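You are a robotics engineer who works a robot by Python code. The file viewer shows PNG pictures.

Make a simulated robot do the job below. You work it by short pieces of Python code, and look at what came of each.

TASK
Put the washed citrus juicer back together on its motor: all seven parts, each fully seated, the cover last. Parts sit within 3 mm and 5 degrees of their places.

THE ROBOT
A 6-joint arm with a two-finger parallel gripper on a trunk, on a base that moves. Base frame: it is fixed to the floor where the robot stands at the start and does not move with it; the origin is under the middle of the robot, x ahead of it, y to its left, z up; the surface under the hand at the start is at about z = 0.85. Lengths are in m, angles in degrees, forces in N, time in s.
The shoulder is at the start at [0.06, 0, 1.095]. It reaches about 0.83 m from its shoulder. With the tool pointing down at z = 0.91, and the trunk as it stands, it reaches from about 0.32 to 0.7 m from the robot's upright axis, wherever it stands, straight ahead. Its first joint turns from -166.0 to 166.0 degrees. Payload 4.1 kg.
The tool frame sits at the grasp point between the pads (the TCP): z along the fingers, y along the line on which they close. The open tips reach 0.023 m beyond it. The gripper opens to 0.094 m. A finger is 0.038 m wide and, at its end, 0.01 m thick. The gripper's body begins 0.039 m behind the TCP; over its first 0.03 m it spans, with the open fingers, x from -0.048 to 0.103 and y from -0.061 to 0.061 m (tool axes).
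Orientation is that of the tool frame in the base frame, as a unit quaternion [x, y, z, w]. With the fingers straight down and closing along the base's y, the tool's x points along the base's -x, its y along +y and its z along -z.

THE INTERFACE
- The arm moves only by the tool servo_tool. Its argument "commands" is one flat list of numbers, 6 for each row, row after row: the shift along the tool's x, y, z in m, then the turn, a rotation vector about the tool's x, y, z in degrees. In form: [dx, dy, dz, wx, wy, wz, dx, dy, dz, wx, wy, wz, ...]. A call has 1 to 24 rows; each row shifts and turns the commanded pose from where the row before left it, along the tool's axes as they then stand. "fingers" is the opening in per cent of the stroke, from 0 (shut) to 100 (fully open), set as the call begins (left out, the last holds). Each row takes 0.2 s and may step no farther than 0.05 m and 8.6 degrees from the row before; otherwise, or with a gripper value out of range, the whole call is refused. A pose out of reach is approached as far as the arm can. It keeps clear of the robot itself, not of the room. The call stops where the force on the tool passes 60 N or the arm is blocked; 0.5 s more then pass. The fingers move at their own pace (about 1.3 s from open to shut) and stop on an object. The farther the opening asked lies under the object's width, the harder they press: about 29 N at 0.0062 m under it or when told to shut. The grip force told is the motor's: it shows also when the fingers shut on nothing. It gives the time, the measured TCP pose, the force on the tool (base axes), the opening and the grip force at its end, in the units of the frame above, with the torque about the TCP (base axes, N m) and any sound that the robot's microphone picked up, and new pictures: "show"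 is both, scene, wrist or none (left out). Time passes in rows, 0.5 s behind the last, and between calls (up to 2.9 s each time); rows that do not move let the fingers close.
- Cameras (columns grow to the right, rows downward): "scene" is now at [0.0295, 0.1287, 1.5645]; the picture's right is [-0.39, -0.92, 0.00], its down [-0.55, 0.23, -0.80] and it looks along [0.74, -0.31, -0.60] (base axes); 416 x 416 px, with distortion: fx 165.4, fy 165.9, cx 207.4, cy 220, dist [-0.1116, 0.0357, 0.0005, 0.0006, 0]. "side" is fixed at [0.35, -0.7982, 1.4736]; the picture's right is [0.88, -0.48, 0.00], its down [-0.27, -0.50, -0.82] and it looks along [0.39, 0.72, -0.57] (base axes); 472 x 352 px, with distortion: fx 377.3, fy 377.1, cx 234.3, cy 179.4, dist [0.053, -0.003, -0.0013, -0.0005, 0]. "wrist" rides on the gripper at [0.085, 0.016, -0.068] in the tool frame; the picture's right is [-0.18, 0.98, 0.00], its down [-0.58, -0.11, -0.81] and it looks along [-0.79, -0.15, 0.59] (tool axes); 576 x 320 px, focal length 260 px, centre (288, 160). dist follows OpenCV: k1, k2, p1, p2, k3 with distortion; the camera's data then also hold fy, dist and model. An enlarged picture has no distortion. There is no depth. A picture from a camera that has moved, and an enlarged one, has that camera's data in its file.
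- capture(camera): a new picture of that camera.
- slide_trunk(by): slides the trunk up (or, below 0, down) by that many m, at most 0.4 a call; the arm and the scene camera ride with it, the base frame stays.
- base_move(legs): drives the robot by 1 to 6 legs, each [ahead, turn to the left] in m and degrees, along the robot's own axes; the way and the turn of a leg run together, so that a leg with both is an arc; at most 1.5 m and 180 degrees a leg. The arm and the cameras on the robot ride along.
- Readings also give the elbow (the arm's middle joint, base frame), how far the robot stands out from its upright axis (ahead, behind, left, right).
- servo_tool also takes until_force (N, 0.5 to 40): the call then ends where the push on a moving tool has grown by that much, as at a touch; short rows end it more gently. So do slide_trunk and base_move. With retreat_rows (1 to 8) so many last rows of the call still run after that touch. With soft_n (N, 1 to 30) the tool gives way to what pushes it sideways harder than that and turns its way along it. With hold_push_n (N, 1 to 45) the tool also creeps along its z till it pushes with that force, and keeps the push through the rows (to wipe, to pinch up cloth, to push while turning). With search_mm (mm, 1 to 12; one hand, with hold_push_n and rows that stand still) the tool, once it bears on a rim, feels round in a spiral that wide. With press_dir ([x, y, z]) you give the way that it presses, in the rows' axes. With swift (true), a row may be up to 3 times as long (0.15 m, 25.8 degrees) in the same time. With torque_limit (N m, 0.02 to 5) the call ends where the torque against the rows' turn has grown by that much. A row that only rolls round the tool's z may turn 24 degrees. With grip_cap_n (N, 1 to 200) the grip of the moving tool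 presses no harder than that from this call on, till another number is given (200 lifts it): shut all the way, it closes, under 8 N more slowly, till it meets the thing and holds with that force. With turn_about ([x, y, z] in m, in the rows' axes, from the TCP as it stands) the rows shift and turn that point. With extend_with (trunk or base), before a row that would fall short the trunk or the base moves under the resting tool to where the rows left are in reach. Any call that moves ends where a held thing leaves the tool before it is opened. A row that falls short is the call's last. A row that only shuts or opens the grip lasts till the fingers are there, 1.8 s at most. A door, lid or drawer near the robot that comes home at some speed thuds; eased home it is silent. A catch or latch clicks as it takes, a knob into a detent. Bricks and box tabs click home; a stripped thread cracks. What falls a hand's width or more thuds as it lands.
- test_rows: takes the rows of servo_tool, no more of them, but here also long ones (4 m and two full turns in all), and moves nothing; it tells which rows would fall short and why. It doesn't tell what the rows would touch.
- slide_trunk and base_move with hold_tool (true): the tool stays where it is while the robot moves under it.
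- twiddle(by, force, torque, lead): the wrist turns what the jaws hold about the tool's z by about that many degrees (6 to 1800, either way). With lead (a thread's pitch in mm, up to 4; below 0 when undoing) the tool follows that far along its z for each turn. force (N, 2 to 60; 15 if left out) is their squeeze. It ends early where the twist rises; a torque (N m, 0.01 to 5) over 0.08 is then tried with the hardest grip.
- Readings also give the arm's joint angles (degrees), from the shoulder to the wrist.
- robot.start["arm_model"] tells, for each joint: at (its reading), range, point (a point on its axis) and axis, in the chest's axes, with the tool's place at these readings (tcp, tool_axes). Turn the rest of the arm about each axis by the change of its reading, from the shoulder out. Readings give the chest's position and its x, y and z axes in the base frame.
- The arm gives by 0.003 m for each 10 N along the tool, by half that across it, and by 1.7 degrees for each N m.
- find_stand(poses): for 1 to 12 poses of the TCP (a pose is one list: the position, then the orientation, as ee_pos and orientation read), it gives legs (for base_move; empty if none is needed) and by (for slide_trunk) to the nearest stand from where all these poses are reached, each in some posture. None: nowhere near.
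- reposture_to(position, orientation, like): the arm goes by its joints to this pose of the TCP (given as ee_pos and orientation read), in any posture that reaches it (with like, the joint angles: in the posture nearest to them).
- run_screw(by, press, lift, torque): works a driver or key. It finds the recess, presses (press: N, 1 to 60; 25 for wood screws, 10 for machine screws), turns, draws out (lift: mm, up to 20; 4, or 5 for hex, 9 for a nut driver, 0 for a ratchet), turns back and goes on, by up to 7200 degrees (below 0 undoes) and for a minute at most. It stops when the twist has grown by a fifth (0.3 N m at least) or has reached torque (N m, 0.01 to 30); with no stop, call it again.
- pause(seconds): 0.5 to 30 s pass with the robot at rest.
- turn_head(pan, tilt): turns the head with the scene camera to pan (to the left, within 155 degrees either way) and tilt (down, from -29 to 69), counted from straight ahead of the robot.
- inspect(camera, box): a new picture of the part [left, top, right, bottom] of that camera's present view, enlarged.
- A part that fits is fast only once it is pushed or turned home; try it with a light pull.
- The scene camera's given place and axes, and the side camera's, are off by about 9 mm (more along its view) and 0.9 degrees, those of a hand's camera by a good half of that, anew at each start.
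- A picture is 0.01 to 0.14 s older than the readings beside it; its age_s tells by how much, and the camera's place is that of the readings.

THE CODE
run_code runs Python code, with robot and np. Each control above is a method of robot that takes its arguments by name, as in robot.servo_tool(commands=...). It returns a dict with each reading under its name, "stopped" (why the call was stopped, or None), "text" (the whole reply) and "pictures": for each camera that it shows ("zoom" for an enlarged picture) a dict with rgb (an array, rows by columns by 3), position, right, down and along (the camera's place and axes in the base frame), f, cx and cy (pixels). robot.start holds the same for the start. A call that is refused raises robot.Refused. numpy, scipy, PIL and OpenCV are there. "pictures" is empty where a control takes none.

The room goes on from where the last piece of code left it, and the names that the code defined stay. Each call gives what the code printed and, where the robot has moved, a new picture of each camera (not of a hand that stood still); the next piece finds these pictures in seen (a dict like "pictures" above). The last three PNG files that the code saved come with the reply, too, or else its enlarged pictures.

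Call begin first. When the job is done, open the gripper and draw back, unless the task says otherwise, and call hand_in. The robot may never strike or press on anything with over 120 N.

Request:
begin()

```text
The code runs in /workdir/runs/start0.
clock: 0.0
ee_pos: [0.3852, -0.191, 1.1503]
orientation: [0.0, 1.0, -0.001, 0.0]
ft_force: [0.0, -0.4, 0.6]
torque: [0.01, 0.02, 0.02]
finger_gap: 0.0941
gripper_force: 0.0
joint angles: [30.3, 2.1, 0.0, 107.6, 0.0, 70.3, -30.3]
elbow: [0.1023, -0.0257, 1.4077]
trunk travel left (down, up): [-0.525, 0.065]
robot x, y, heading: [0.0011, -0.0014, -0.1]
stands out: [0.436, 0.255, 0.269, 0.268]
chest position: [0.0001, -0.0011, 1.0952]
chest axes: [[1.0, 0.0, 0.0], [0.0, 1.0, 0.0], [0.0, 0.0, 1.0]]
head pan, tilt: [-22.9, 37.0]
at 0 s; pictures: scene, wrist, side
```

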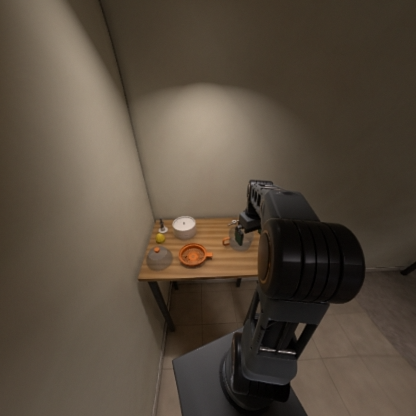

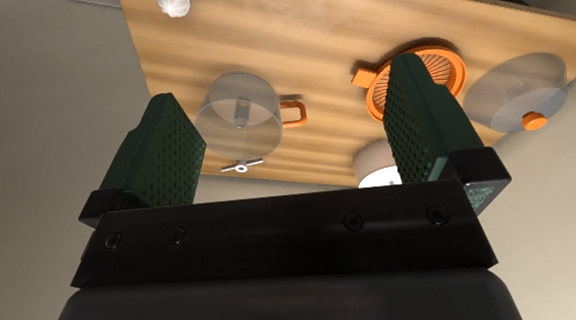

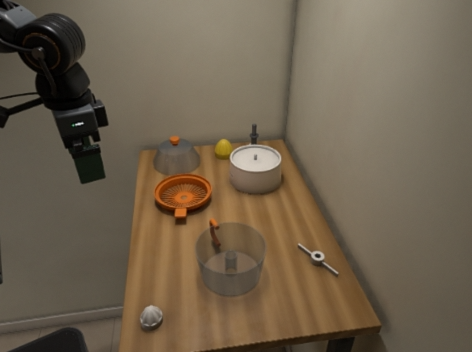

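```python
print(robot.start.keys())
print(robot.start["arm_model"])
print(robot.start["text"])
from PIL import Image
def save(p,name):
    Image.fromarray(np.asarray(p['rgb']).astype(np.uint8)).save(name)
r=robot.inspect(camera="side",box=[140,110,300,230]); print(r['text']); save(r['pictures']['zoom'],'a.png'); print({k:v for k,v in r['pictures']['zoom'].items() if k!='rgb'})
r=robot.inspect(camera="side",box=[120,200,360,352]); save(r['pictures']['zoom'],'b.png')
r=robot.inspect(camera="scene",box=[135,200,265,290]); save(r['pictures']['zoom'],'c.png')
```

```text
dict_keys(['stopped', 'text', 'clock', 'ee_pos', 'orientation', 'ft_force', 'torque', 'finger_gap', 'gripper_force', 'joint angles', 'elbow', 'trunk travel left (down, up)', 'robot x, y, heading', 'stands out', 'chest position', 'chest axes', 'head pan, tilt', 'pictures', 'arm_model'])
{'at': [30.31, 2.13, 0.0, 107.61, 0.0, 70.25, -30.31], 'range': [[-164.0, 164.0], [-84.0, 118.0], [0.0, 0.0], [2.0, 147.0], [-164.0, 164.0], [-115.0, 115.0], [-172.0, 172.0]], 'point': [[0.06, 0.0, -0.1608], [0.06, 0.0, 0.0001], [0.063, -0.0018, 0.0936], [0.1013, -0.0242, 0.3107], [0.1995, -0.0815, 0.3084], [0.3856, -0.1903, 0.231], [0.3856, -0.1903, 0.161]], 'axis': [[0.0, 0.0, -1.0], [0.5046, 0.8633, 0.0], [0.0, 0.0, 0.0], [0.5046, 0.8633, 0.0], [0.8126, -0.475, -0.3379], [0.5046, 0.8633, 0.0], [0.0, 0.0, -1.0]], 'slides': [False, False, False, False, False, False, False], 'tcp': [0.3856, -0.1903, 0.054], 'tool_axes': [[-1.0, 0.0, 0.0], [0.0, 1.0, 0.0], [0.0, 0.0, -1.0]]}
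clock: 0.0
ee_pos: [0.3852, -0.191, 1.1503]
orientation: [0.0, 1.0, -0.001, 0.0]
ft_force: [0.0, -0.4, 0.6]
torque: [0.01, 0.02, 0.02]
finger_gap: 0.0941
gripper_force: 0.0
joint angles: [30.3, 2.1, 0.0, 107.6, 0.0, 70.3, -30.3]
elbow: [0.1023, -0.0257, 1.4077]
trunk travel left (down, up): [-0.525, 0.065]
robot x, y, heading: [0.0011, -0.0014, -0.1]
stands out: [0.436, 0.255, 0.269, 0.268]
chest position: [0.0001, -0.0011, 1.0952]
chest axes: [[1.0, 0.0, 0.0], [0.0, 1.0, 0.0], [0.0, 0.0, 1.0]]
head pan, tilt: [-22.9, 37.0]
2.93 times; it has an f, cx and cy of its own
{'position': array([ 0.35  , -0.7982,  1.4736]), 'right': array([ 0.8786, -0.4775,  0.    ]), 'down': array([-0.2741, -0.5043, -0.8189]), 'along': array([ 0.391 ,  0.7195, -0.574 ]), 'f': 1104.5, 'cx': 277.4, 'cy': 202.7, 'age_s': 0.1}
at 0 s; pictures: a.png, b.png, c.png
```

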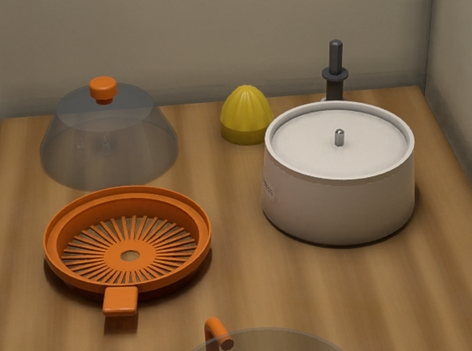

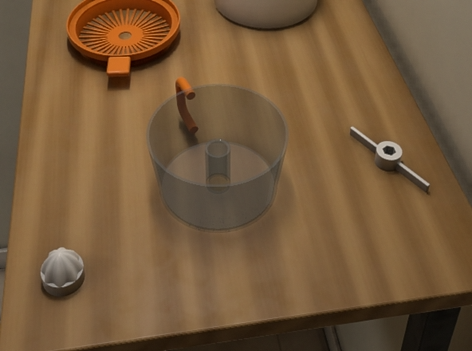

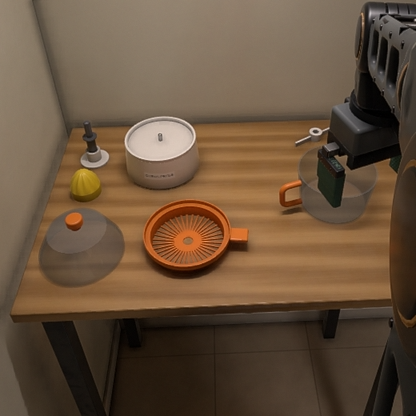

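```python
def z(cam,box,name,scale=None):
    r=robot.inspect(camera=cam,box=box); p=r['pictures']['zoom']
    im=Image.fromarray(np.asarray(p['rgb']).astype(np.uint8))
    if scale: im=im.resize((int(im.width*scale),int(im.height*scale)),Image.LANCZOS)
    im.save(name); return p
pa=z("side",[215,115,295,175],'a.png',2)
pb=z("scene",[145,210,205,270],'b.png',2)
pc=z("side",[190,210,280,300],'c.png',2)
```

```text
at 0 s; pictures: a.png, b.png, c.png
```

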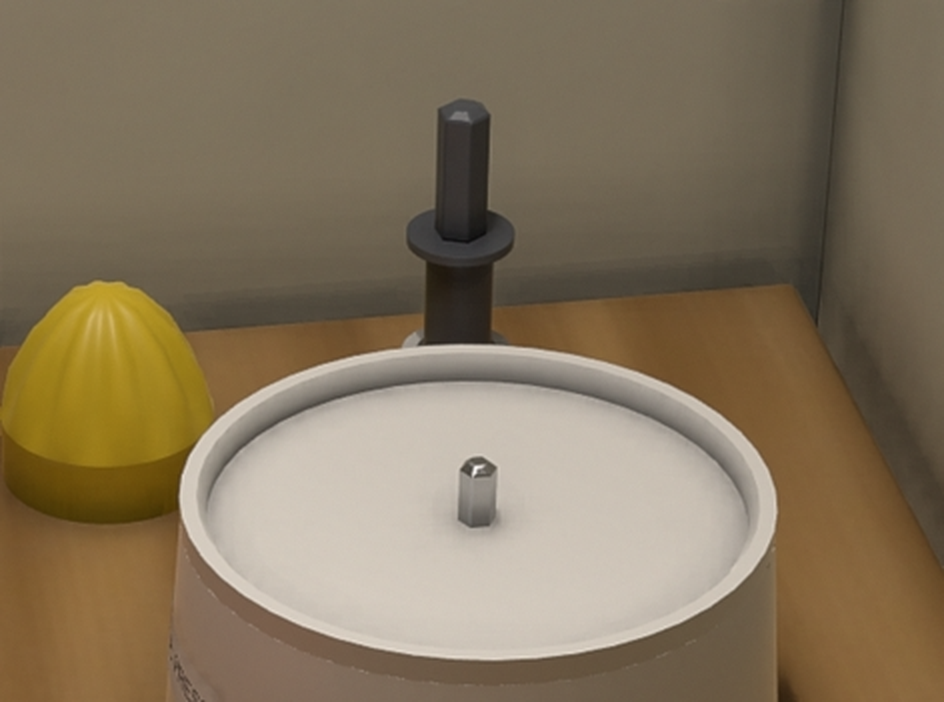

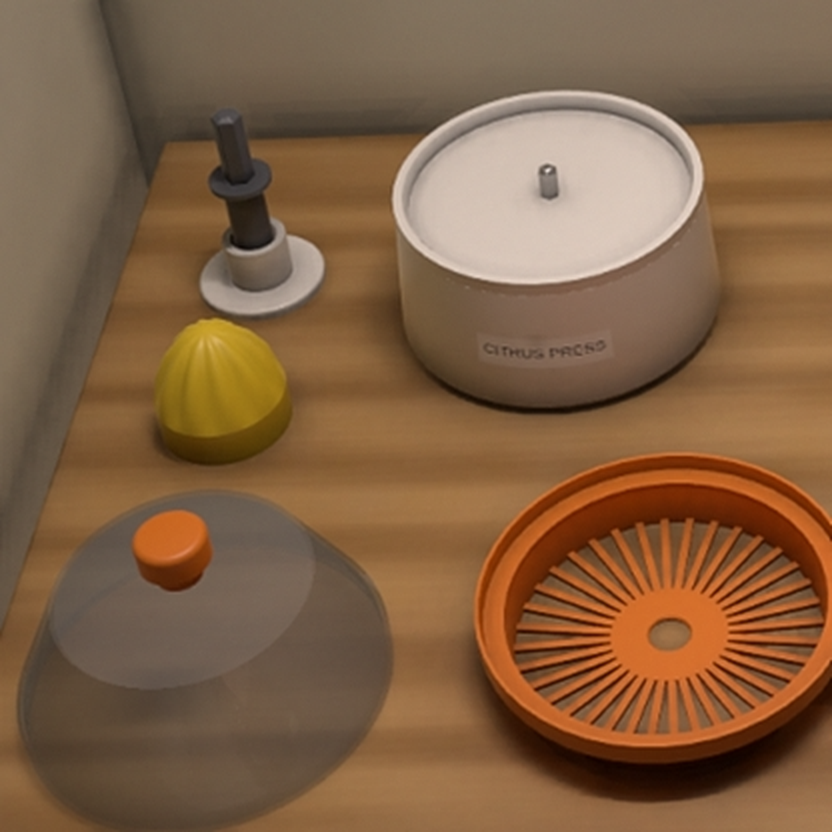

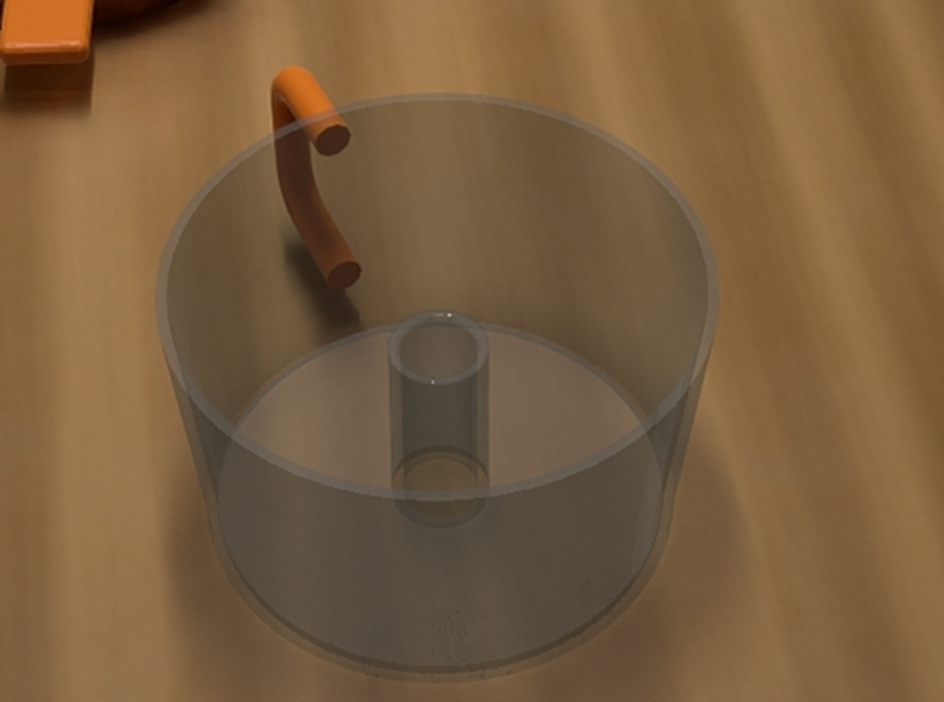

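```python
import cv2, pickle
from scipy.spatial.transform import Rotation as Rot
from scipy.optimize import least_squares
np.set_printoptions(precision=4,suppress=True,linewidth=150)
def camR(p): return np.array([p['right'],p['down'],p['along']],float)  # rows
def KD(p):
    K=np.array([[p['f'],0,p['cx']],[0,p.get('fy',p['f']),p['cy']],[0,0,1.]])
    D=np.array(p.get('dist',[0,0,0,0,0]),float)
    return K,D
def ray(p,u,v):
    K,D=KD(p)
    n=cv2.undistortPoints(np.array([[[u,v]]],float),K,D)[0,0]
    d=camR(p).T@np.array([n[0],n[1],1.]); return np.array(p['position'],float),d/np.linalg.norm(d)
def proj(p,X):
    K,D=KD(p); X=np.atleast_2d(X).astype(float)
    Xc=(camR(p)@(X-np.array(p['position'])).T).T
    uv,_=cv2.projectPoints(Xc,np.zeros(3),np.zeros(3),K,D); return uv[:,0]
def onz(p,u,v,zz):
    o,d=ray(p,u,v); return o+d*(zz-o[2])/d[2]
def tri(obs):
    A=np.zeros((3,3));b=np.zeros(3);rs=[]
    for p,u,v in obs:
        o,d=ray(p,u,v);M=np.eye(3)-np.outer(d,d);A+=M;b+=M@o;rs.append((o,M))
    X=np.linalg.solve(A,b); return X,[round(float(np.linalg.norm(M@(X-o))),4) for o,M in rs]
S=robot.start['pictures']
for k in S: print(k,{a:b for a,b in S[k].items() if a!='rgb'})
print('pin top',tri([(pa,478/2,466/2),(pb,548/2,169/2)]))
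print('spindle top',tri([(pa,464/2,110/2),(pb,227/2,117/2)]))
print('cone top',tri([(pa,103/2,288/2),(pb,208/2,325/2)]))
print('table corner',tri([(pa,793/2,285/2),(pb,166/2,142/2)]))
print('cover knob',tri([(S['side'],175,138),(pb,172/2,535/2),(S['wrist'],535,123)]))
print('strainer hole',tri([(S['side'],184,197),(pb,670/2,634/2)]))
print('stirrer',tri([(S['side'],318,256),(S['wrist'],241.5,169)]))
print('small cone',tri([(S['side'],151,309),(S['wrist'],172,8)]))
print('jug tube top',tri([(pc,439/2,348/2),(S['wrist'],241,122)]))
for nm,u,v in [('c1',381,327),('c2',141,150),('c3',121,351)]:
    print(nm,onz(S['side'],u,v,0.85))
```

```text
scene {'position': array([0.0295, 0.1287, 1.5645]), 'right': array([-0.3889, -0.9213,  0.    ]), 'down': array([-0.554 ,  0.2338, -0.799 ]), 'along': array([ 0.7361, -0.3107, -0.6013]), 'f': 165.4, 'cx': 207.4, 'cy': 220.0, 'fy': 165.9, 'dist': array([-0.1116,  0.0357,  0.0005,  0.0006,  0.    ]), 'model': 'radial', 'age_s': 0.101}
wrist {'position': array([ 0.3004, -0.1733,  1.217 ]), 'right': array([ 0.1853,  0.9827, -0.0014]), 'down': array([ 0.5817, -0.1085,  0.8061]), 'along': array([ 0.792 , -0.1502, -0.5917]), 'f': 259.5, 'cx': 288.0, 'cy': 160.0, 'age_s': 0.122}
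side {'position': array([ 0.35  , -0.7982,  1.4736]), 'right': array([ 0.8786, -0.4775,  0.    ]), 'down': array([-0.2741, -0.5043, -0.8189]), 'along': array([ 0.391 ,  0.7195, -0.574 ]), 'f': 377.3, 'cx': 234.3, 'cy': 179.4, 'fy': 377.1, 'dist': array([ 0.053 , -0.003 , -0.0013, -0.0005,  0.    ]), 'model': 'radial', 'age_s': 0.1}
pin top (array([ 0.8235, -0.0515,  0.9403]), [0.0034, 0.0034])
spindle top (array([0.8964, 0.0775, 0.9574]), [0.0032, 0.0032])
cone top (array([0.8072, 0.1086, 0.914 ]), [0.0037, 0.0037])
table corner (array([1.025 , 0.1026, 0.8604]), [0.0038, 0.0038])
cover knob (array([0.6623, 0.1452, 0.9364]), [0.0021, 0.0063, 0.0079])
strainer hole (array([ 0.6142, -0.0334,  0.8585]), [0.0017, 0.0017])
stirrer (array([ 0.7844, -0.3784,  0.8669]), [0.0, 0.0])
small cone (array([ 0.4213, -0.3421,  0.8755]), [0.0024, 0.0024])
jug tube top (array([ 0.6043, -0.3132,  0.899 ]), [0.0017, 0.0017])
c1 [ 0.7857 -0.559   0.85  ]
c2 [0.5893 0.2722 0.85  ]
c3 [ 0.3552 -0.3781  0.85  ]
at 0 s; pictures: none, as the robot has not moved
```

```python
def Rdown(yaw):  # tool pointing down; yaw = world direction (deg) in which the wrist camera looks (tool -x)
    return Rot.from_euler('z',yaw,degrees=True)*Rot.from_quat([0,1,0,0])
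q=list(Rdown(-20).as_quat())
poses=[[0.8235,-0.0515,1.15]+q,[0.8964,0.0775,0.93]+q,[0.8964,0.0775,1.1]+q,[0.7844,-0.3784,0.87]+q,[0.4213,-0.3421,0.87]+q,[0.6623,0.1452,0.93]+q,[0.6142,-0.0334,0.88]+q]
r=robot.find_stand(poses=poses); print(r['text'])
r=robot.turn_head(pan=10,tilt=69); print(r['text']); 
Image.fromarray(r['pictures']['scene']['rgb']).resize((832,832),Image.LANCZOS).save('a.png')
ph=r['pictures']['scene']; print({a:b for a,b in ph.items() if a!='rgb'})
```

```text
legs: None
by: None
clock: 1.4
ee_pos: [0.3852, -0.191, 1.1503]
orientation: [0.0, 1.0, -0.001, 0.0]
ft_force: [-0.2, -0.3, 0.7]
torque: [0.0, -0.02, 0.03]
finger_gap: 0.0941
gripper_force: 0.1
joint angles: [30.3, 2.1, 0.0, 107.6, 0.0, 70.3, -30.3]
elbow: [0.1023, -0.0257, 1.4077]
trunk travel left (down, up): [-0.525, 0.065]
robot x, y, heading: [0.0011, -0.0014, -0.1]
stands out: [0.436, 0.255, 0.287, 0.268]
chest position: [0.0001, -0.0011, 1.0952]
chest axes: [[1.0, 0.0, 0.0], [0.0, 1.0, 0.0], [0.0, 0.0, 1.0]]
head pan, tilt: [10.0, 68.7]
{'position': array([-0.0002,  0.177 ,  1.5197]), 'right': array([ 0.1733, -0.9849,  0.    ]), 'down': array([-0.9173, -0.1615, -0.3641]), 'along': array([ 0.3586,  0.0631, -0.9314]), 'f': 165.4, 'cx': 207.4, 'cy': 220.0, 'fy': 165.9, 'dist': array([-0.1116,  0.0357,  0.0005,  0.0006,  0.    ]), 'model': 'radial', 'age_s': 0.12}
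at 1 s; pictures: scene, wrist, side, a.png
```

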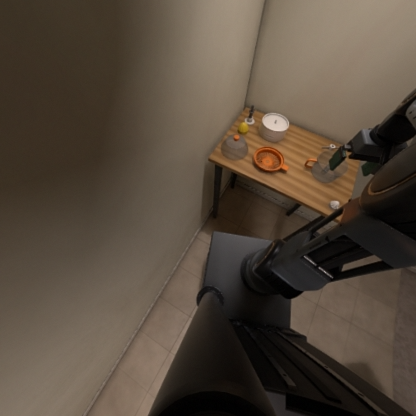

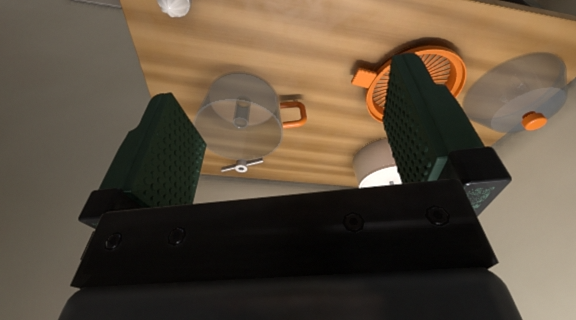

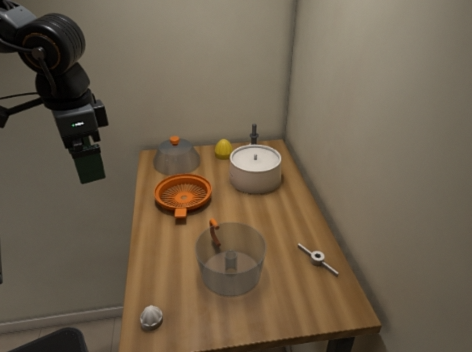

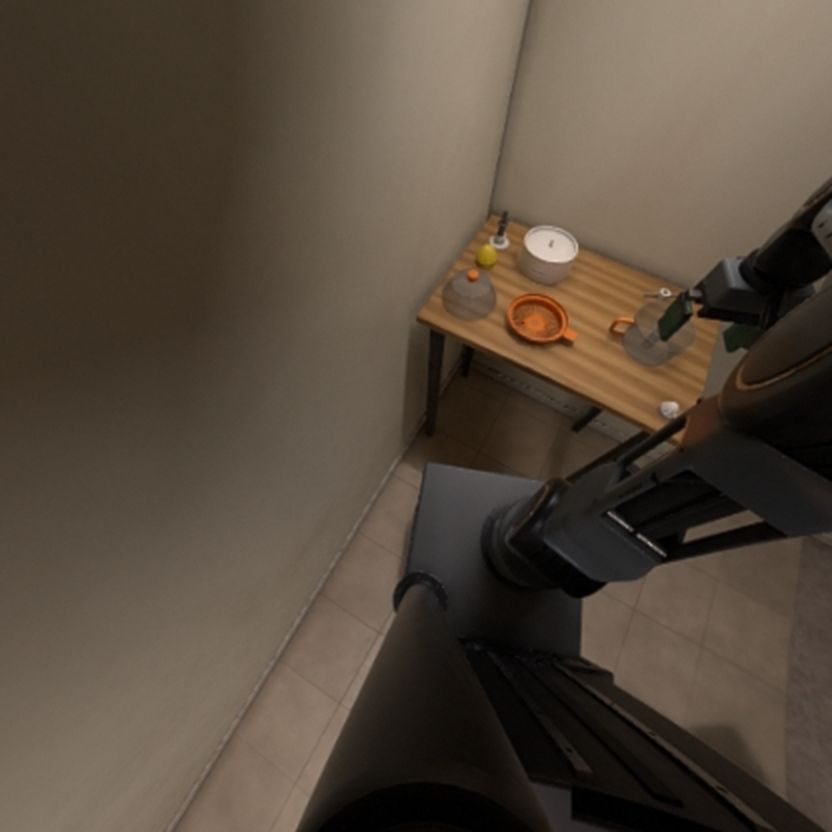

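```python
z("side",[0,250,136,352],'a.png',1.5)
for zz in [0.3,0.7,0.8,0.85,0.9]:
    print(zz,onz(ph,214,232,zz),onz(ph,272,241,zz),onz(S['side'],80,329,zz))
# wall-floor line
for u,v in [(85,414),(150,305),(205,222)]:
    print('wall',onz(ph,u,v,0.0))
for u,v in [(208.5,159),(246,107),(340,221)]:
    print('table',onz(ph,u,v,0.85))
for name,ps in [('motor+spindle',poses[:3]),('motor+stirrer',[poses[0],poses[3]]),('motor+smallcone',[poses[0],poses[4]]),('motor',poses[:1]),('all but stirrer',poses[:3]+poses[4:])]:
    r=robot.find_stand(poses=ps); print(name,r['legs'],r['by'])
```

```text
0.3 [0.3807 0.1924 0.3   ] [ 0.3855 -0.2584  0.3   ] [0.2584 0.1396 0.3   ]
0.7 [0.2558 0.1873 0.7   ] [ 0.259  -0.1156  0.7   ] [ 0.2896 -0.18    0.7   ]
0.8 [0.2246 0.1861 0.8   ] [ 0.2274 -0.0799  0.8   ] [ 0.2975 -0.2599  0.8   ]
0.85 [0.209  0.1855 0.85  ] [ 0.2116 -0.0621  0.85  ] [ 0.3014 -0.2999  0.85  ]
0.9 [0.1933 0.1848 0.9   ] [ 0.1958 -0.0442  0.9   ] [ 0.3053 -0.3398  0.9   ]
wall [-1.0217  0.8838  0.    ]
wall [-0.2615  0.6269  0.    ]
wall [0.5601 0.2995 0.    ]
table [0.5911 0.2754 0.85  ]
table [1.0616 0.1139 0.85  ]
table [ 0.3592 -0.3815  0.85  ]
motor+spindle [[0.0, -9.5], [0.4562, 0.0], [0.0, 9.5]] -0.2
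motor+stirrer [[0.0, -9.5], [0.4562, 0.0], [0.0, 9.5]] -0.2
motor+smallcone [[0.0, -9.5], [0.4562, 0.0], [0.0, 9.5]] -0.2
motor [[0.0, -9.5], [0.4562, 0.0], [0.0, 9.5]] -0.2
all but stirrer None None
at 1 s; pictures: scene, wrist, side, a.png
```

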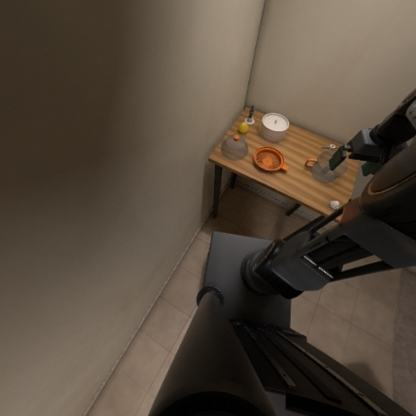

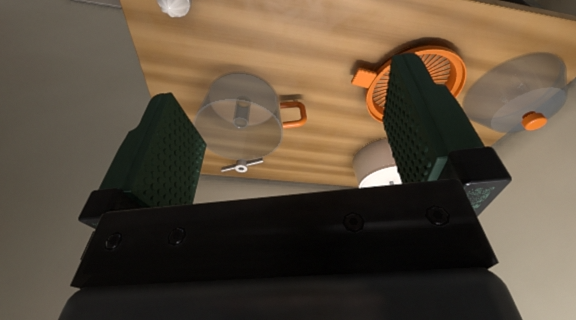

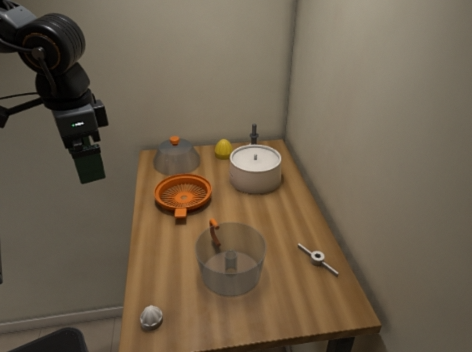

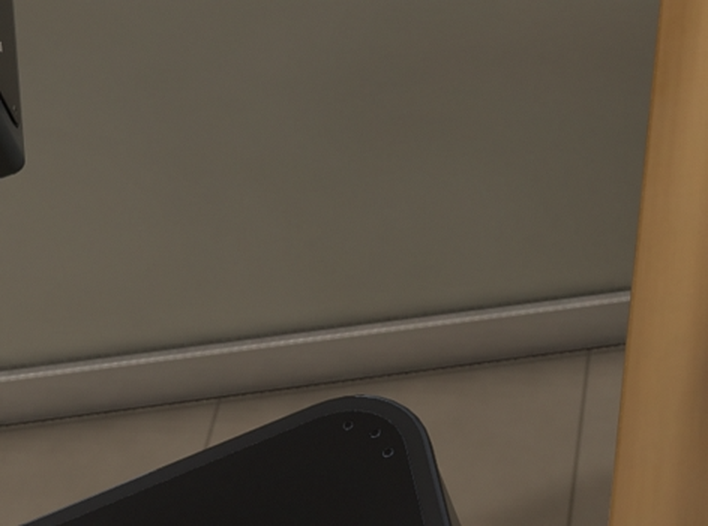

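```python
r=robot.turn_head(pan=0,tilt=55)
r=robot.base_move(legs=[[0,10],[0.16,0],[0,-29.5]]); print(r['text'])
Image.fromarray(r['pictures']['scene']['rgb']).resize((832,832),Image.LANCZOS).save('a.png')
```

```text
clock: 6.3
ee_pos: [0.4571, -0.2816, 1.1489]
orientation: [0.17, 0.985, 0.0, 0.0]
ft_force: [0.3, 0.2, -0.5]
torque: [0.0, 0.0, -0.03]
finger_gap: 0.0941
gripper_force: 0.0
joint angles: [30.2, 2.2, 0.0, 107.6, 0.0, 70.2, -30.3]
elbow: [0.2426, -0.0312, 1.4064]
trunk travel left (down, up): [-0.525, 0.065]
robot x, y, heading: [0.1572, 0.0288, -19.5]
stands out: [0.437, 0.256, 0.276, 0.268]
chest position: [0.156, 0.0287, 1.0954]
chest axes: [[0.9419, -0.3358, -0.0001], [0.3358, 0.9419, -0.0001], [0.0001, 0.0, 1.0]]
head pan, tilt: [0.0, 54.9]
at 6 s; pictures: scene, wrist, side, a.png
```

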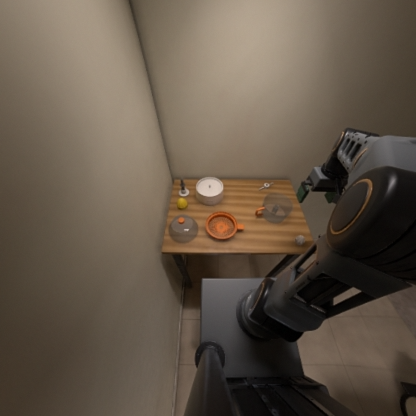

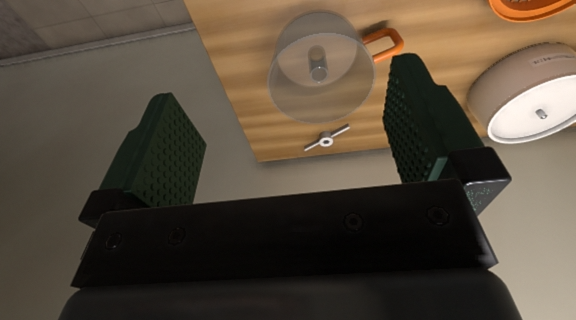

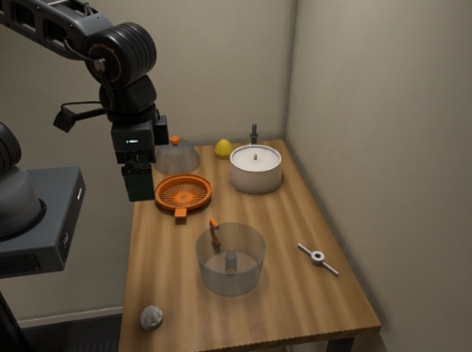

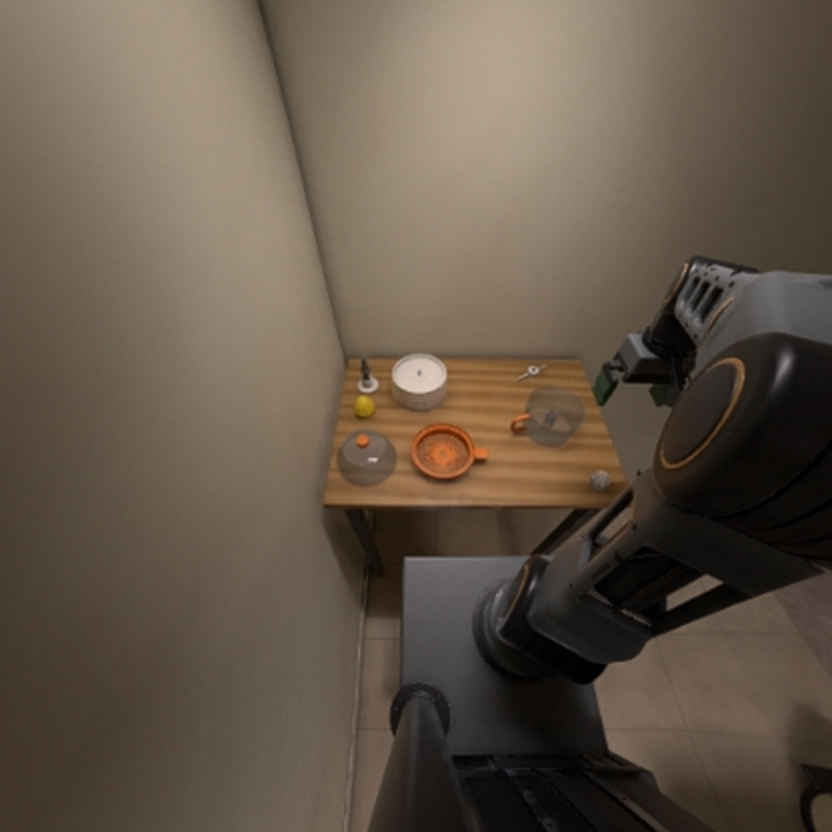

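```python
p=seen['scene']
print(tri([(p,202,279),(seen['side'],80,167)]))
print(onz(p,189,288,0),onz(p,162,252.5,0.85),onz(p,290,253,0.85))
r=robot.base_move(legs=[[0.075,0]]); print(r['text'])
Image.fromarray(r['pictures']['scene']['rgb']).resize((832,832),Image.LANCZOS).save('a.png')
```

```text
(array([0.3953, 0.1407, 0.9208]), [0.001, 0.001])
[0.6046 0.2205 0.    ] [0.5861 0.2694 0.85  ] [ 0.3862 -0.2773  0.85  ]
clock: 7.7
ee_pos: [0.5292, -0.306, 1.1482]
orientation: [0.17, 0.985, 0.0, 0.0]
ft_force: [-0.6, 1.2, 0.0]
torque: [0.01, -0.03, 0.0]
finger_gap: 0.0941
gripper_force: 0.1
joint angles: [30.3, 2.2, 0.0, 107.6, 0.0, 70.2, -30.3]
elbow: [0.3169, -0.0563, 1.4057]
trunk travel left (down, up): [-0.525, 0.065]
robot x, y, heading: [0.2286, 0.0041, -19.5]
stands out: [0.437, 0.255, 0.276, 0.268]
chest position: [0.2283, 0.0022, 1.0946]
chest axes: [[0.9421, -0.3352, 0.0003], [0.3352, 0.9421, 0.0], [-0.0002, 0.0001, 1.0]]
head pan, tilt: [0.0, 54.9]
at 8 s; pictures: scene, wrist, side, a.png
```

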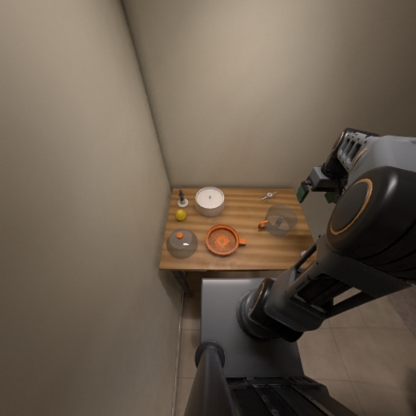

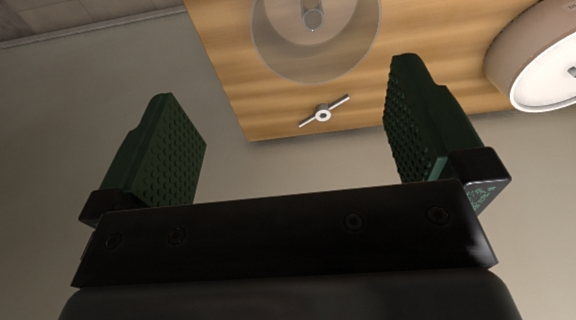

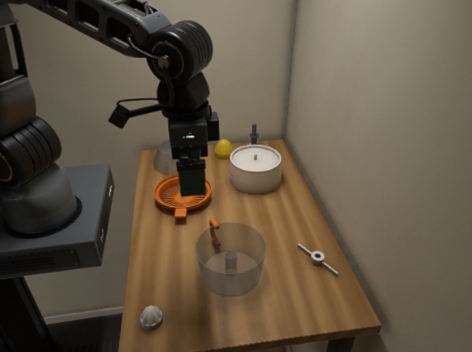

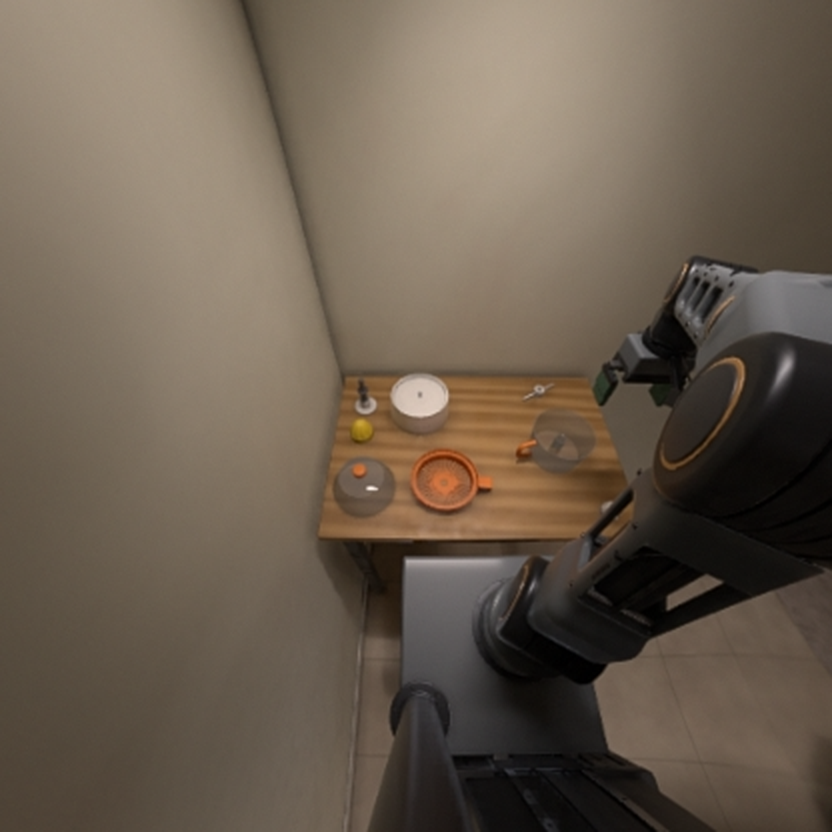

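```python
H=-19.5
A=np.array([np.cos(np.radians(H)),np.sin(np.radians(H)),0]);L=np.array([-A[1],A[0],0]);Z=np.array([0,0,1.])
def al(X): X=np.array(X); return np.array([X@A,X@L,X[2]])
def W(a,l,zz): return a*A+l*L+zz*Z
last=r
LOG=[]
def pose(r=None):
    r=r or last
    return np.array(r['ee_pos'],float),Rot.from_quat(r['orientation'])
def rows_to(p0,R0,p1,R1,step=0.03,ang=6.0,n=None):
    d=np.array(p1)-p0; rv=(R0.inv()*R1).as_rotvec()
    if n is None: n=int(max(1,np.ceil(np.linalg.norm(d)/step),np.ceil(np.degrees(np.linalg.norm(rv))/ang)))
    out=[]
    for i in range(n):
        Ri=R0*Rot.from_rotvec(rv*i/n)
        out.append(list(Ri.inv().apply(d/n))+list(np.degrees(rv/n)))
    return out
def flat(rows): return [float(x) for row in rows for x in row]
def yaw_of(R):
    v=R.apply([-1,0,0]); return np.degrees(np.arctan2(v[1],v[0]))
def tilt_of(R):
    v=R.apply([0,0,1]); return np.degrees([v[0],v[1]])
def brief(r=None):
    r=r or last
    p,R=pose(r)
    print('p',p,'yaw %.2f'%yaw_of(R),'tilt',np.round(tilt_of(R),2),'F',r['ft_force'],'T',r['torque'],'gap',r['finger_gap'],'gf',r['gripper_force'],'stop',r['stopped'], [l for l in r['text'].split('\n') if 'sound' in l.lower() or 'short' in l.lower() or 'heard' in l.lower()])
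def servo(rows,**kw):
    global last
    last=robot.servo_tool(commands=flat(rows),**kw); LOG.append((rows,kw,{k:v for k,v in last.items() if k!='pictures'}))
    return last
def goto(p1,R1=None,step=0.03,ang=6.0,quiet=False,**kw):
    p0,R0=pose()
    if R1 is None: R1=R0
    rows=rows_to(p0,R0,np.array(p1,float),R1,step,ang)
    for i in range(0,len(rows),24):
        r=servo(rows[i:i+24],**kw)
        if r['stopped']: break
    if not quiet: brief()
    return last
def test(p1,R1):
    p0,R0=pose()
    return robot.test_rows(commands=flat(rows_to(p0,R0,np.array(p1,float),R1,n=6)))['text'].split('clock')[0]
print({k:v for k,v in r.items() if k not in('pictures','text')})
for nm,X in [('motor hi',[0.8235,-0.0515,1.2]),('motor',[0.8235,-0.0515,0.98]),('spindle',[0.8964,0.0775,0.93]),('spindle hi',[0.8964,0.0775,1.1]),('stirrer',[0.7844,-0.3784,0.875]),('small',[0.4213,-0.3421,0.875]),('cover',[0.6623,0.1452,0.93]),('str',[0.6142,-0.0334,0.88])]:
    print(nm,test(X,Rdown(H)))
goto([0.70,-0.01,1.12],Rdown(H))
```

```text
{'stopped': None, 'clock': 7.7, 'ee_pos': [0.5292, -0.306, 1.1482], 'orientation': [0.17, 0.985, 0.0, 0.0], 'ft_force': [-0.6, 1.2, 0.0], 'torque': [0.01, -0.03, 0.0], 'finger_gap': 0.0941, 'gripper_force': 0.1, 'joint angles': [30.3, 2.2, 0.0, 107.6, 0.0, 70.2, -30.3], 'elbow': [0.3169, -0.0563, 1.4057], 'trunk travel left (down, up)': [-0.525, 0.065], 'robot x, y, heading': [0.2286, 0.0041, -19.5], 'stands out': [0.437, 0.255, 0.276, 0.268], 'chest position': [0.2283, 0.0022, 1.0946], 'chest axes': [[0.9421, -0.3352, 0.0003], [0.3352, 0.9421, 0.0], [-0.0002, 0.0001, 1.0]], 'head pan, tilt': [0.0, 54.9]}
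motor hi every row is in reach
motor every row is in reach
spindle every row is in reach
spindle hi every row is in reach
stirrer every row is in reach
small every row is in reach
cover every row is in reach
str every row is in reach
p [ 0.6995 -0.0108  1.1186] yaw -19.58 tilt [-0.02 -0.11] F [0.0, -0.6, -0.1] T [-0.03, 0.04, 0.03] gap 0.0941 gf 0.0 stop None []
at 11 s; pictures: scene, wrist, side
```

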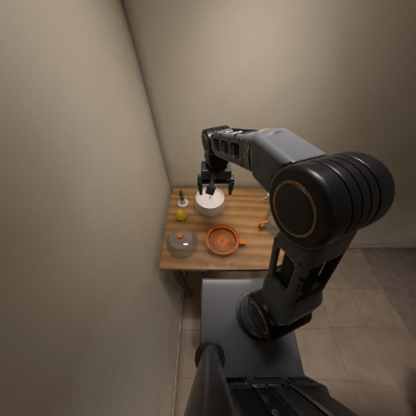

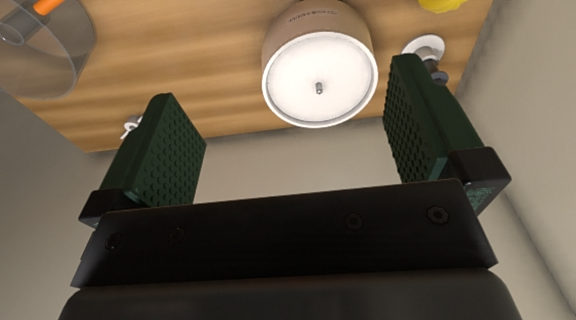

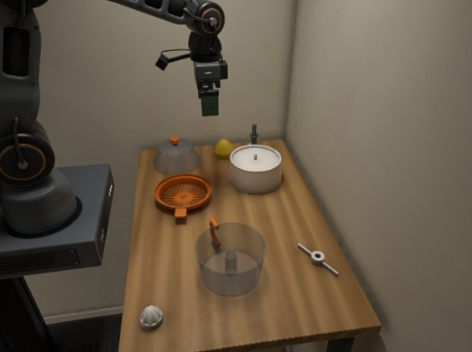

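```python
PIN=np.array([0.8235,-0.0515,0.94])
def zoomat(cam,X,half=48,p=None):
    p=p or robot.capture(camera=cam)['pictures'][cam]
    h,w=p['rgb'].shape[:2]
    u,v=proj(p,X)[0]
    hw=half; hh=half*h/w
    u=np.clip(u,hw,w-hw); v=np.clip(v,hh,h-hh)
    return robot.inspect(camera=cam,box=[int(round(u-hw)),int(round(v-hh)),int(round(u+hw)),int(round(v+hh))])['pictures']['zoom']
def montage(ims,cols,name,scale=1,flip=False):
    ims=[np.asarray(i['rgb'] if isinstance(i,dict) else i) for i in ims]
    if flip: ims=[i[::-1,::-1] for i in ims]
    h=max(i.shape[0] for i in ims);w=max(i.shape[1] for i in ims)
    rows=(len(ims)+cols-1)//cols
    M=np.zeros((rows*h,cols*w,3),np.uint8)
    for k,i in enumerate(ims): M[(k//cols)*h:(k//cols)*h+i.shape[0],(k%cols)*w:(k%cols)*w+i.shape[1]]=i
    im=Image.fromarray(M)
    if scale!=1: im=im.resize((int(im.width*scale),int(im.height*scale)),Image.LANCZOS)
    im.save(name)
V=[]
def view(X,rel,h,back,tilt=0,side=0):
    R=Rdown(H+rel)*Rot.from_euler('y',tilt,degrees=True)
    p=X+R.apply([back,side,-h])
    goto(p,R); servo([[0]*6]*2)
    f=robot.capture(camera='wrist')['pictures']['wrist']
    zz=zoomat('wrist',X,48,f)
    V.append(dict(full=f,zoom=zz,pose=pose(),cmd=(p,R),r={k:v for k,v in last.items() if k!='pictures'}))
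for a in [(0,0.16,0.08),(0,0.08,0.04),(-40,0.10,0.04),(45,0.10,0.05),(90,0.10,0.04),(90,0.17,0.08)]:
    view(PIN,*a)
montage([v['full'] for v in V],2,'a.png'); montage([v['zoom'] for v in V],2,'b.png')
```

```text
p [ 0.7458 -0.0247  1.1003] yaw -19.58 tilt [-0.11  0.02] F [-0.1, -0.3, -0.5] T [0.0, 0.02, 0.0] gap 0.0941 gf 0.2 stop None []
p [ 0.7882 -0.0348  1.0217] yaw -19.58 tilt [0. 0.] F [0.3, 0.3, 0.7] T [0.03, 0.04, 0.02] gap 0.0941 gf 0.0 stop None []
p [ 0.8038 -0.0189  1.0393] yaw -59.49 tilt [-0.16 -0.04] F [0.4, 0.4, 0.6] T [0.01, 0.01, 0.03] gap 0.0941 gf 0.0 stop None []
p [ 0.7781 -0.0743  1.0403] yaw 25.88 tilt [0.17 0.27] F [0.4, -0.8, -0.3] T [0.0, -0.01, 0.01] gap 0.0941 gf 0.0 stop None []
p [ 0.8117 -0.0897  1.0408] yaw 70.37 tilt [ 0.2  -0.28] F [0.2, 0.9, 0.3] T [-0.02, 0.03, 0.01] gap 0.0941 gf 0.1 stop None []
p [ 0.7975 -0.1271  1.1092] yaw 70.37 tilt [-0.13  0.19] F [1.4, -0.7, 0.8] T [-0.01, -0.01, 0.01] gap 0.0941 gf 0.0 stop None []
at 24 s; pictures: scene, wrist, side, a.png, b.png
```

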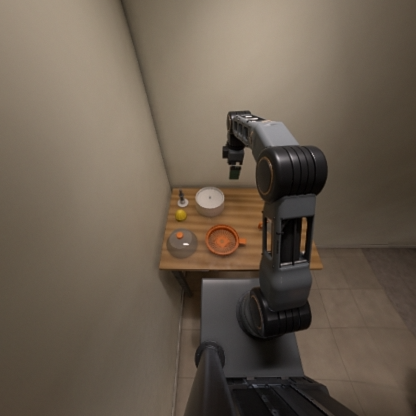

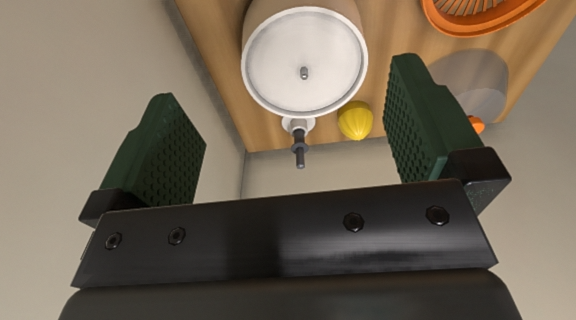

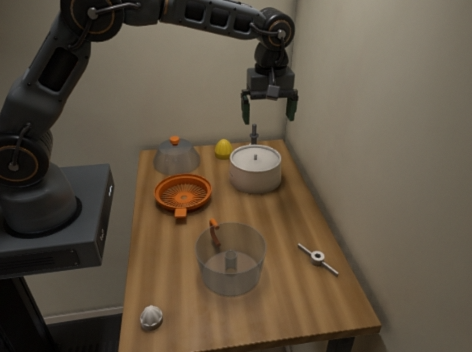

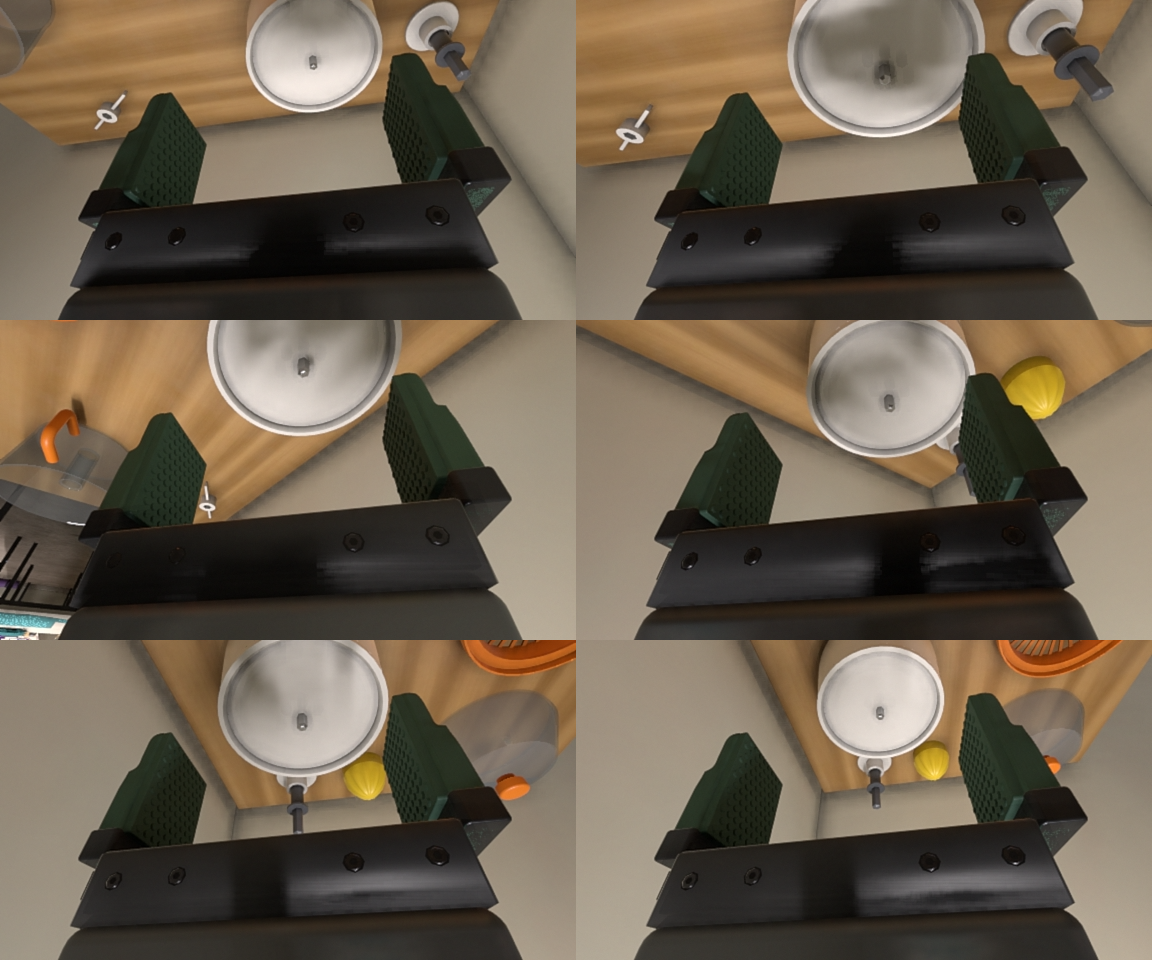

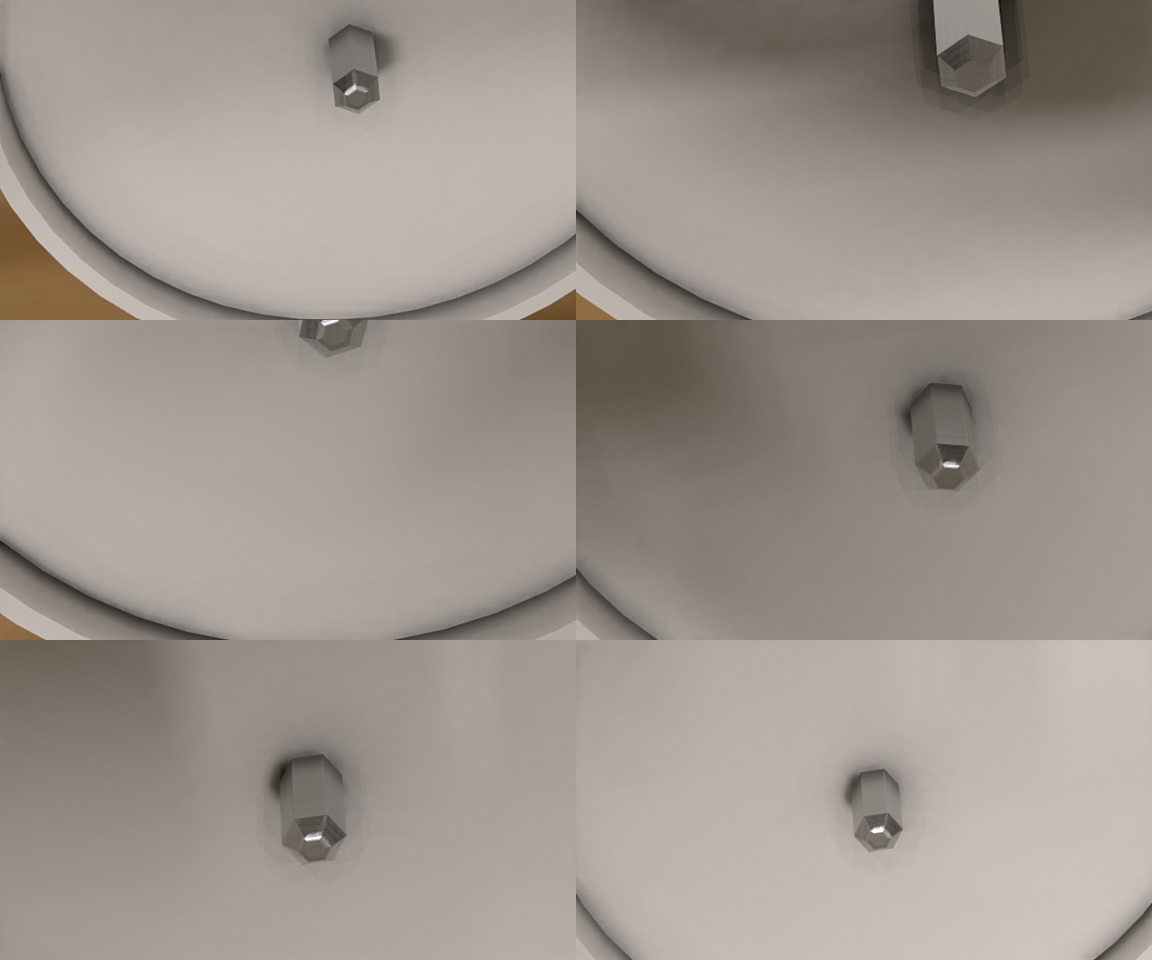

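```python
def apply_rows(p,R,rows):
    p=np.array(p,float)
    for row in rows:
        p=p+R.apply(row[:3]); R=R*Rot.from_rotvec(np.radians(row[3:]))
    return p,R
p,R=np.array([0.5292,-0.306,1.1482]),Rdown(-19.58)
for rows,kw,rr in LOG:
    p,R=apply_rows(p,R,rows)
    pm,Rm=pose(rr)
    print(len(rows),np.round((pm-p)*1000,1),np.round(np.degrees((Rm*R.inv()).as_rotvec()),2),rr['chest position'],rr['joint angles'])
for v in V:
    p,R=v['pose']; f=v['full']
    print(R.inv().apply(f['position']-p), R.inv().apply(camR(f)).round(4).tolist(), np.allclose(f['position'],v['zoom']['position']), v['zoom']['f'])
```

```text
12 [-0.5 -0.8 -1.4] [-0.11  0.02 -0.09] [0.2282, 0.0021, 1.0946] [-20.6, 10.2, 0.0, 103.1, -0.1, 66.8, 20.6]
2 [-2.8 -0.8 -1.1] [-0.09  0.13 -0.17] [0.2284, 0.0022, 1.0946] [-18.8, 19.3, 0.0, 93.9, 0.0, 66.9, 18.7]
2 [-3.1 -0.6 -0.9] [-0.11  0.02 -0.17] [0.2284, 0.0022, 1.0946] [-18.8, 19.2, 0.0, 94.1, 0.0, 66.7, 18.8]
4 [-0.8  2.4  0.8] [-0.11  0.02 -0.26] [0.2284, 0.0022, 1.0947] [-17.6, 31.9, 0.0, 89.0, 0.0, 59.1, 17.6]
2 [-1.1  2.8  0.6] [-0.11  0.02 -0.26] [0.2285, 0.0022, 1.0946] [-17.6, 31.9, 0.0, 89.2, 0.0, 59.0, 17.6]
7 [-0.4  0.9 -0.1] [-0.16  0.18 -0.25] [0.2285, 0.0022, 1.0946] [-19.4, 33.4, 0.0, 83.2, -0.1, 63.5, 59.4]
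2 [-0.6  0.9 -0.3] [-0.06  0.12 -0.09] [0.2285, 0.0022, 1.0946] [-19.4, 33.4, 0.0, 83.3, -0.1, 63.4, 59.2]
15 [-0.9 -0.3  0.1] [ 0.22 -0.05  0.29] [0.2285, 0.0022, 1.0946] [-12.8, 29.1, 0.0, 90.0, 0.4, 60.7, -32.9]
2 [-0.9 -0.1  0.1] [0.19 0.06 0.18] [0.2285, 0.0022, 1.0946] [-12.9, 29.1, 0.0, 90.0, 0.4, 60.8, -32.7]
8 [ 0.7 -0.5  0.8] [-0.09 -0.14  0.04] [0.2285, 0.0023, 1.0946] [-11.8, 35.3, 0.0, 80.0, -0.1, 64.5, -78.1]
2 [ 0.5 -0.3  0.5] [-0.09 -0.14  0.04] [0.2285, 0.0022, 1.0946] [-11.8, 35.3, 0.0, 80.1, -0.1, 64.5, -78.1]
3 [ 1.  -0.4 -0.3] [ 0.1  -0.01 -0.09] [0.2286, 0.0023, 1.0946] [-7.5, 30.8, 0.0, 75.2, 0.0, 74.2, -82.5]
2 [ 1.1 -0.1 -0.5] [ 0.1  -0.01 -0.09] [0.2285, 0.0022, 1.0946] [-7.5, 30.8, 0.0, 75.2, 0.0, 74.1, -82.4]
[ 0.0846  0.0181 -0.0682] [[-0.1837, 0.9831, 0.0025], [-0.5815, -0.1067, -0.8065], [-0.7925, -0.1496, 0.5912]] True 1537.7
[ 0.084   0.0163 -0.0681] [[-0.1826, 0.9831, -0.0014], [-0.5811, -0.109, -0.8066], [-0.7931, -0.1465, 0.5912]] True 1557.0
[ 0.0848  0.0176 -0.0689] [[-0.1858, 0.9825, 0.001], [-0.5788, -0.1086, -0.8082], [-0.794, -0.1508, 0.589]] True 1557.0
[ 0.0856  0.0159 -0.069 ] [[-0.1862, 0.9825, -0.0004], [-0.5794, -0.1101, -0.8075], [-0.7935, -0.1501, 0.5898]] True 1557.0
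[ 0.0848  0.0165 -0.0677] [[-0.1827, 0.9831, -0.0029], [-0.5806, -0.1102, -0.8067], [-0.7935, -0.1456, 0.591]] True 1557.0
[ 0.0842  0.0155 -0.0673] [[-0.183, 0.9831, -0.0005], [-0.5844, -0.1092, -0.8041], [-0.7906, -0.1468, 0.5944]] True 1557.0
at 24 s; pictures: none, as the robot has not moved
```

```python
from scipy.ndimage import map_coordinates, gaussian_filter
MP=np.array([0.0847,0.0163,-0.068]); 
MR=Rot.from_matrix(np.array([np.mean([v['pose'][1].inv().apply(camR(v['full'])) for v in V],axis=0)])[0].T)  # cam->tool
def corr(p,c):
    q=dict(p); Rc=Rot.from_matrix(camR(p).T)
    q['position']=np.array(p['position'])+(Rc*MR.inv()).apply(c[:3])
    M=(Rc*Rot.from_rotvec(c[3:6])).as_matrix().T
    q['right'],q['down'],q['along']=M
    return q
def from_tcp(p,ps):
    q=dict(p); q['position']=ps[0]+ps[1].apply(MP); M=(ps[1]*MR).as_matrix().T
    q['right'],q['down'],q['along']=M; return q
picks=[(357,98),(398,77),(334,15),(373,156),(315,208),(302,199)]
for src in ['pic','tcp']:
    def res(x):
        out=[]
        for v,uv in zip(V,picks):
            p=v['zoom'] if src=='pic' else from_tcp(v['zoom'],v['pose'])
            o,d=ray(corr(p,x[3:]),*uv); e=(x[:3]-o); e=e-d*(e@d); out+=list(e/0.0005)
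        return np.r_[out,x[3:6]/0.004,x[6:]/np.radians(0.5)]
    s=least_squares(res,np.r_[PIN,np.zeros(6)],x_scale=1e-3)
    print(src,s.x[:6],np.degrees(s.x[6:]),'\n',np.round(s.fun[:-6].reshape(-1,3)*0.5,2))
```

```text
pic [ 0.8258 -0.0356  0.9326 -0.0012  0.0009  0.    ] [-0.0456  0.2702  0.1418] 
 [[ 0.04 -0.05  0.04]
 [-0.4  -0.24 -0.22]
 [ 0.34 -0.04  0.11]
 [-0.2   0.28 -0.06]
 [ 0.38  0.08  0.19]
 [-0.15 -0.03 -0.07]]
tcp [ 0.8253 -0.0349  0.9319 -0.0021  0.0013 -0.0005] [0.3489 0.3112 0.1655] 
 [[ 0.18  0.64 -0.03]
 [-0.51 -0.22 -0.29]
 [ 0.17 -0.25  0.18]
 [ 0.21 -0.35  0.03]
 [-0.35  0.59  0.3 ]
 [ 0.29 -0.41 -0.19]]
at 24 s; pictures: none, as the robot has not moved
```

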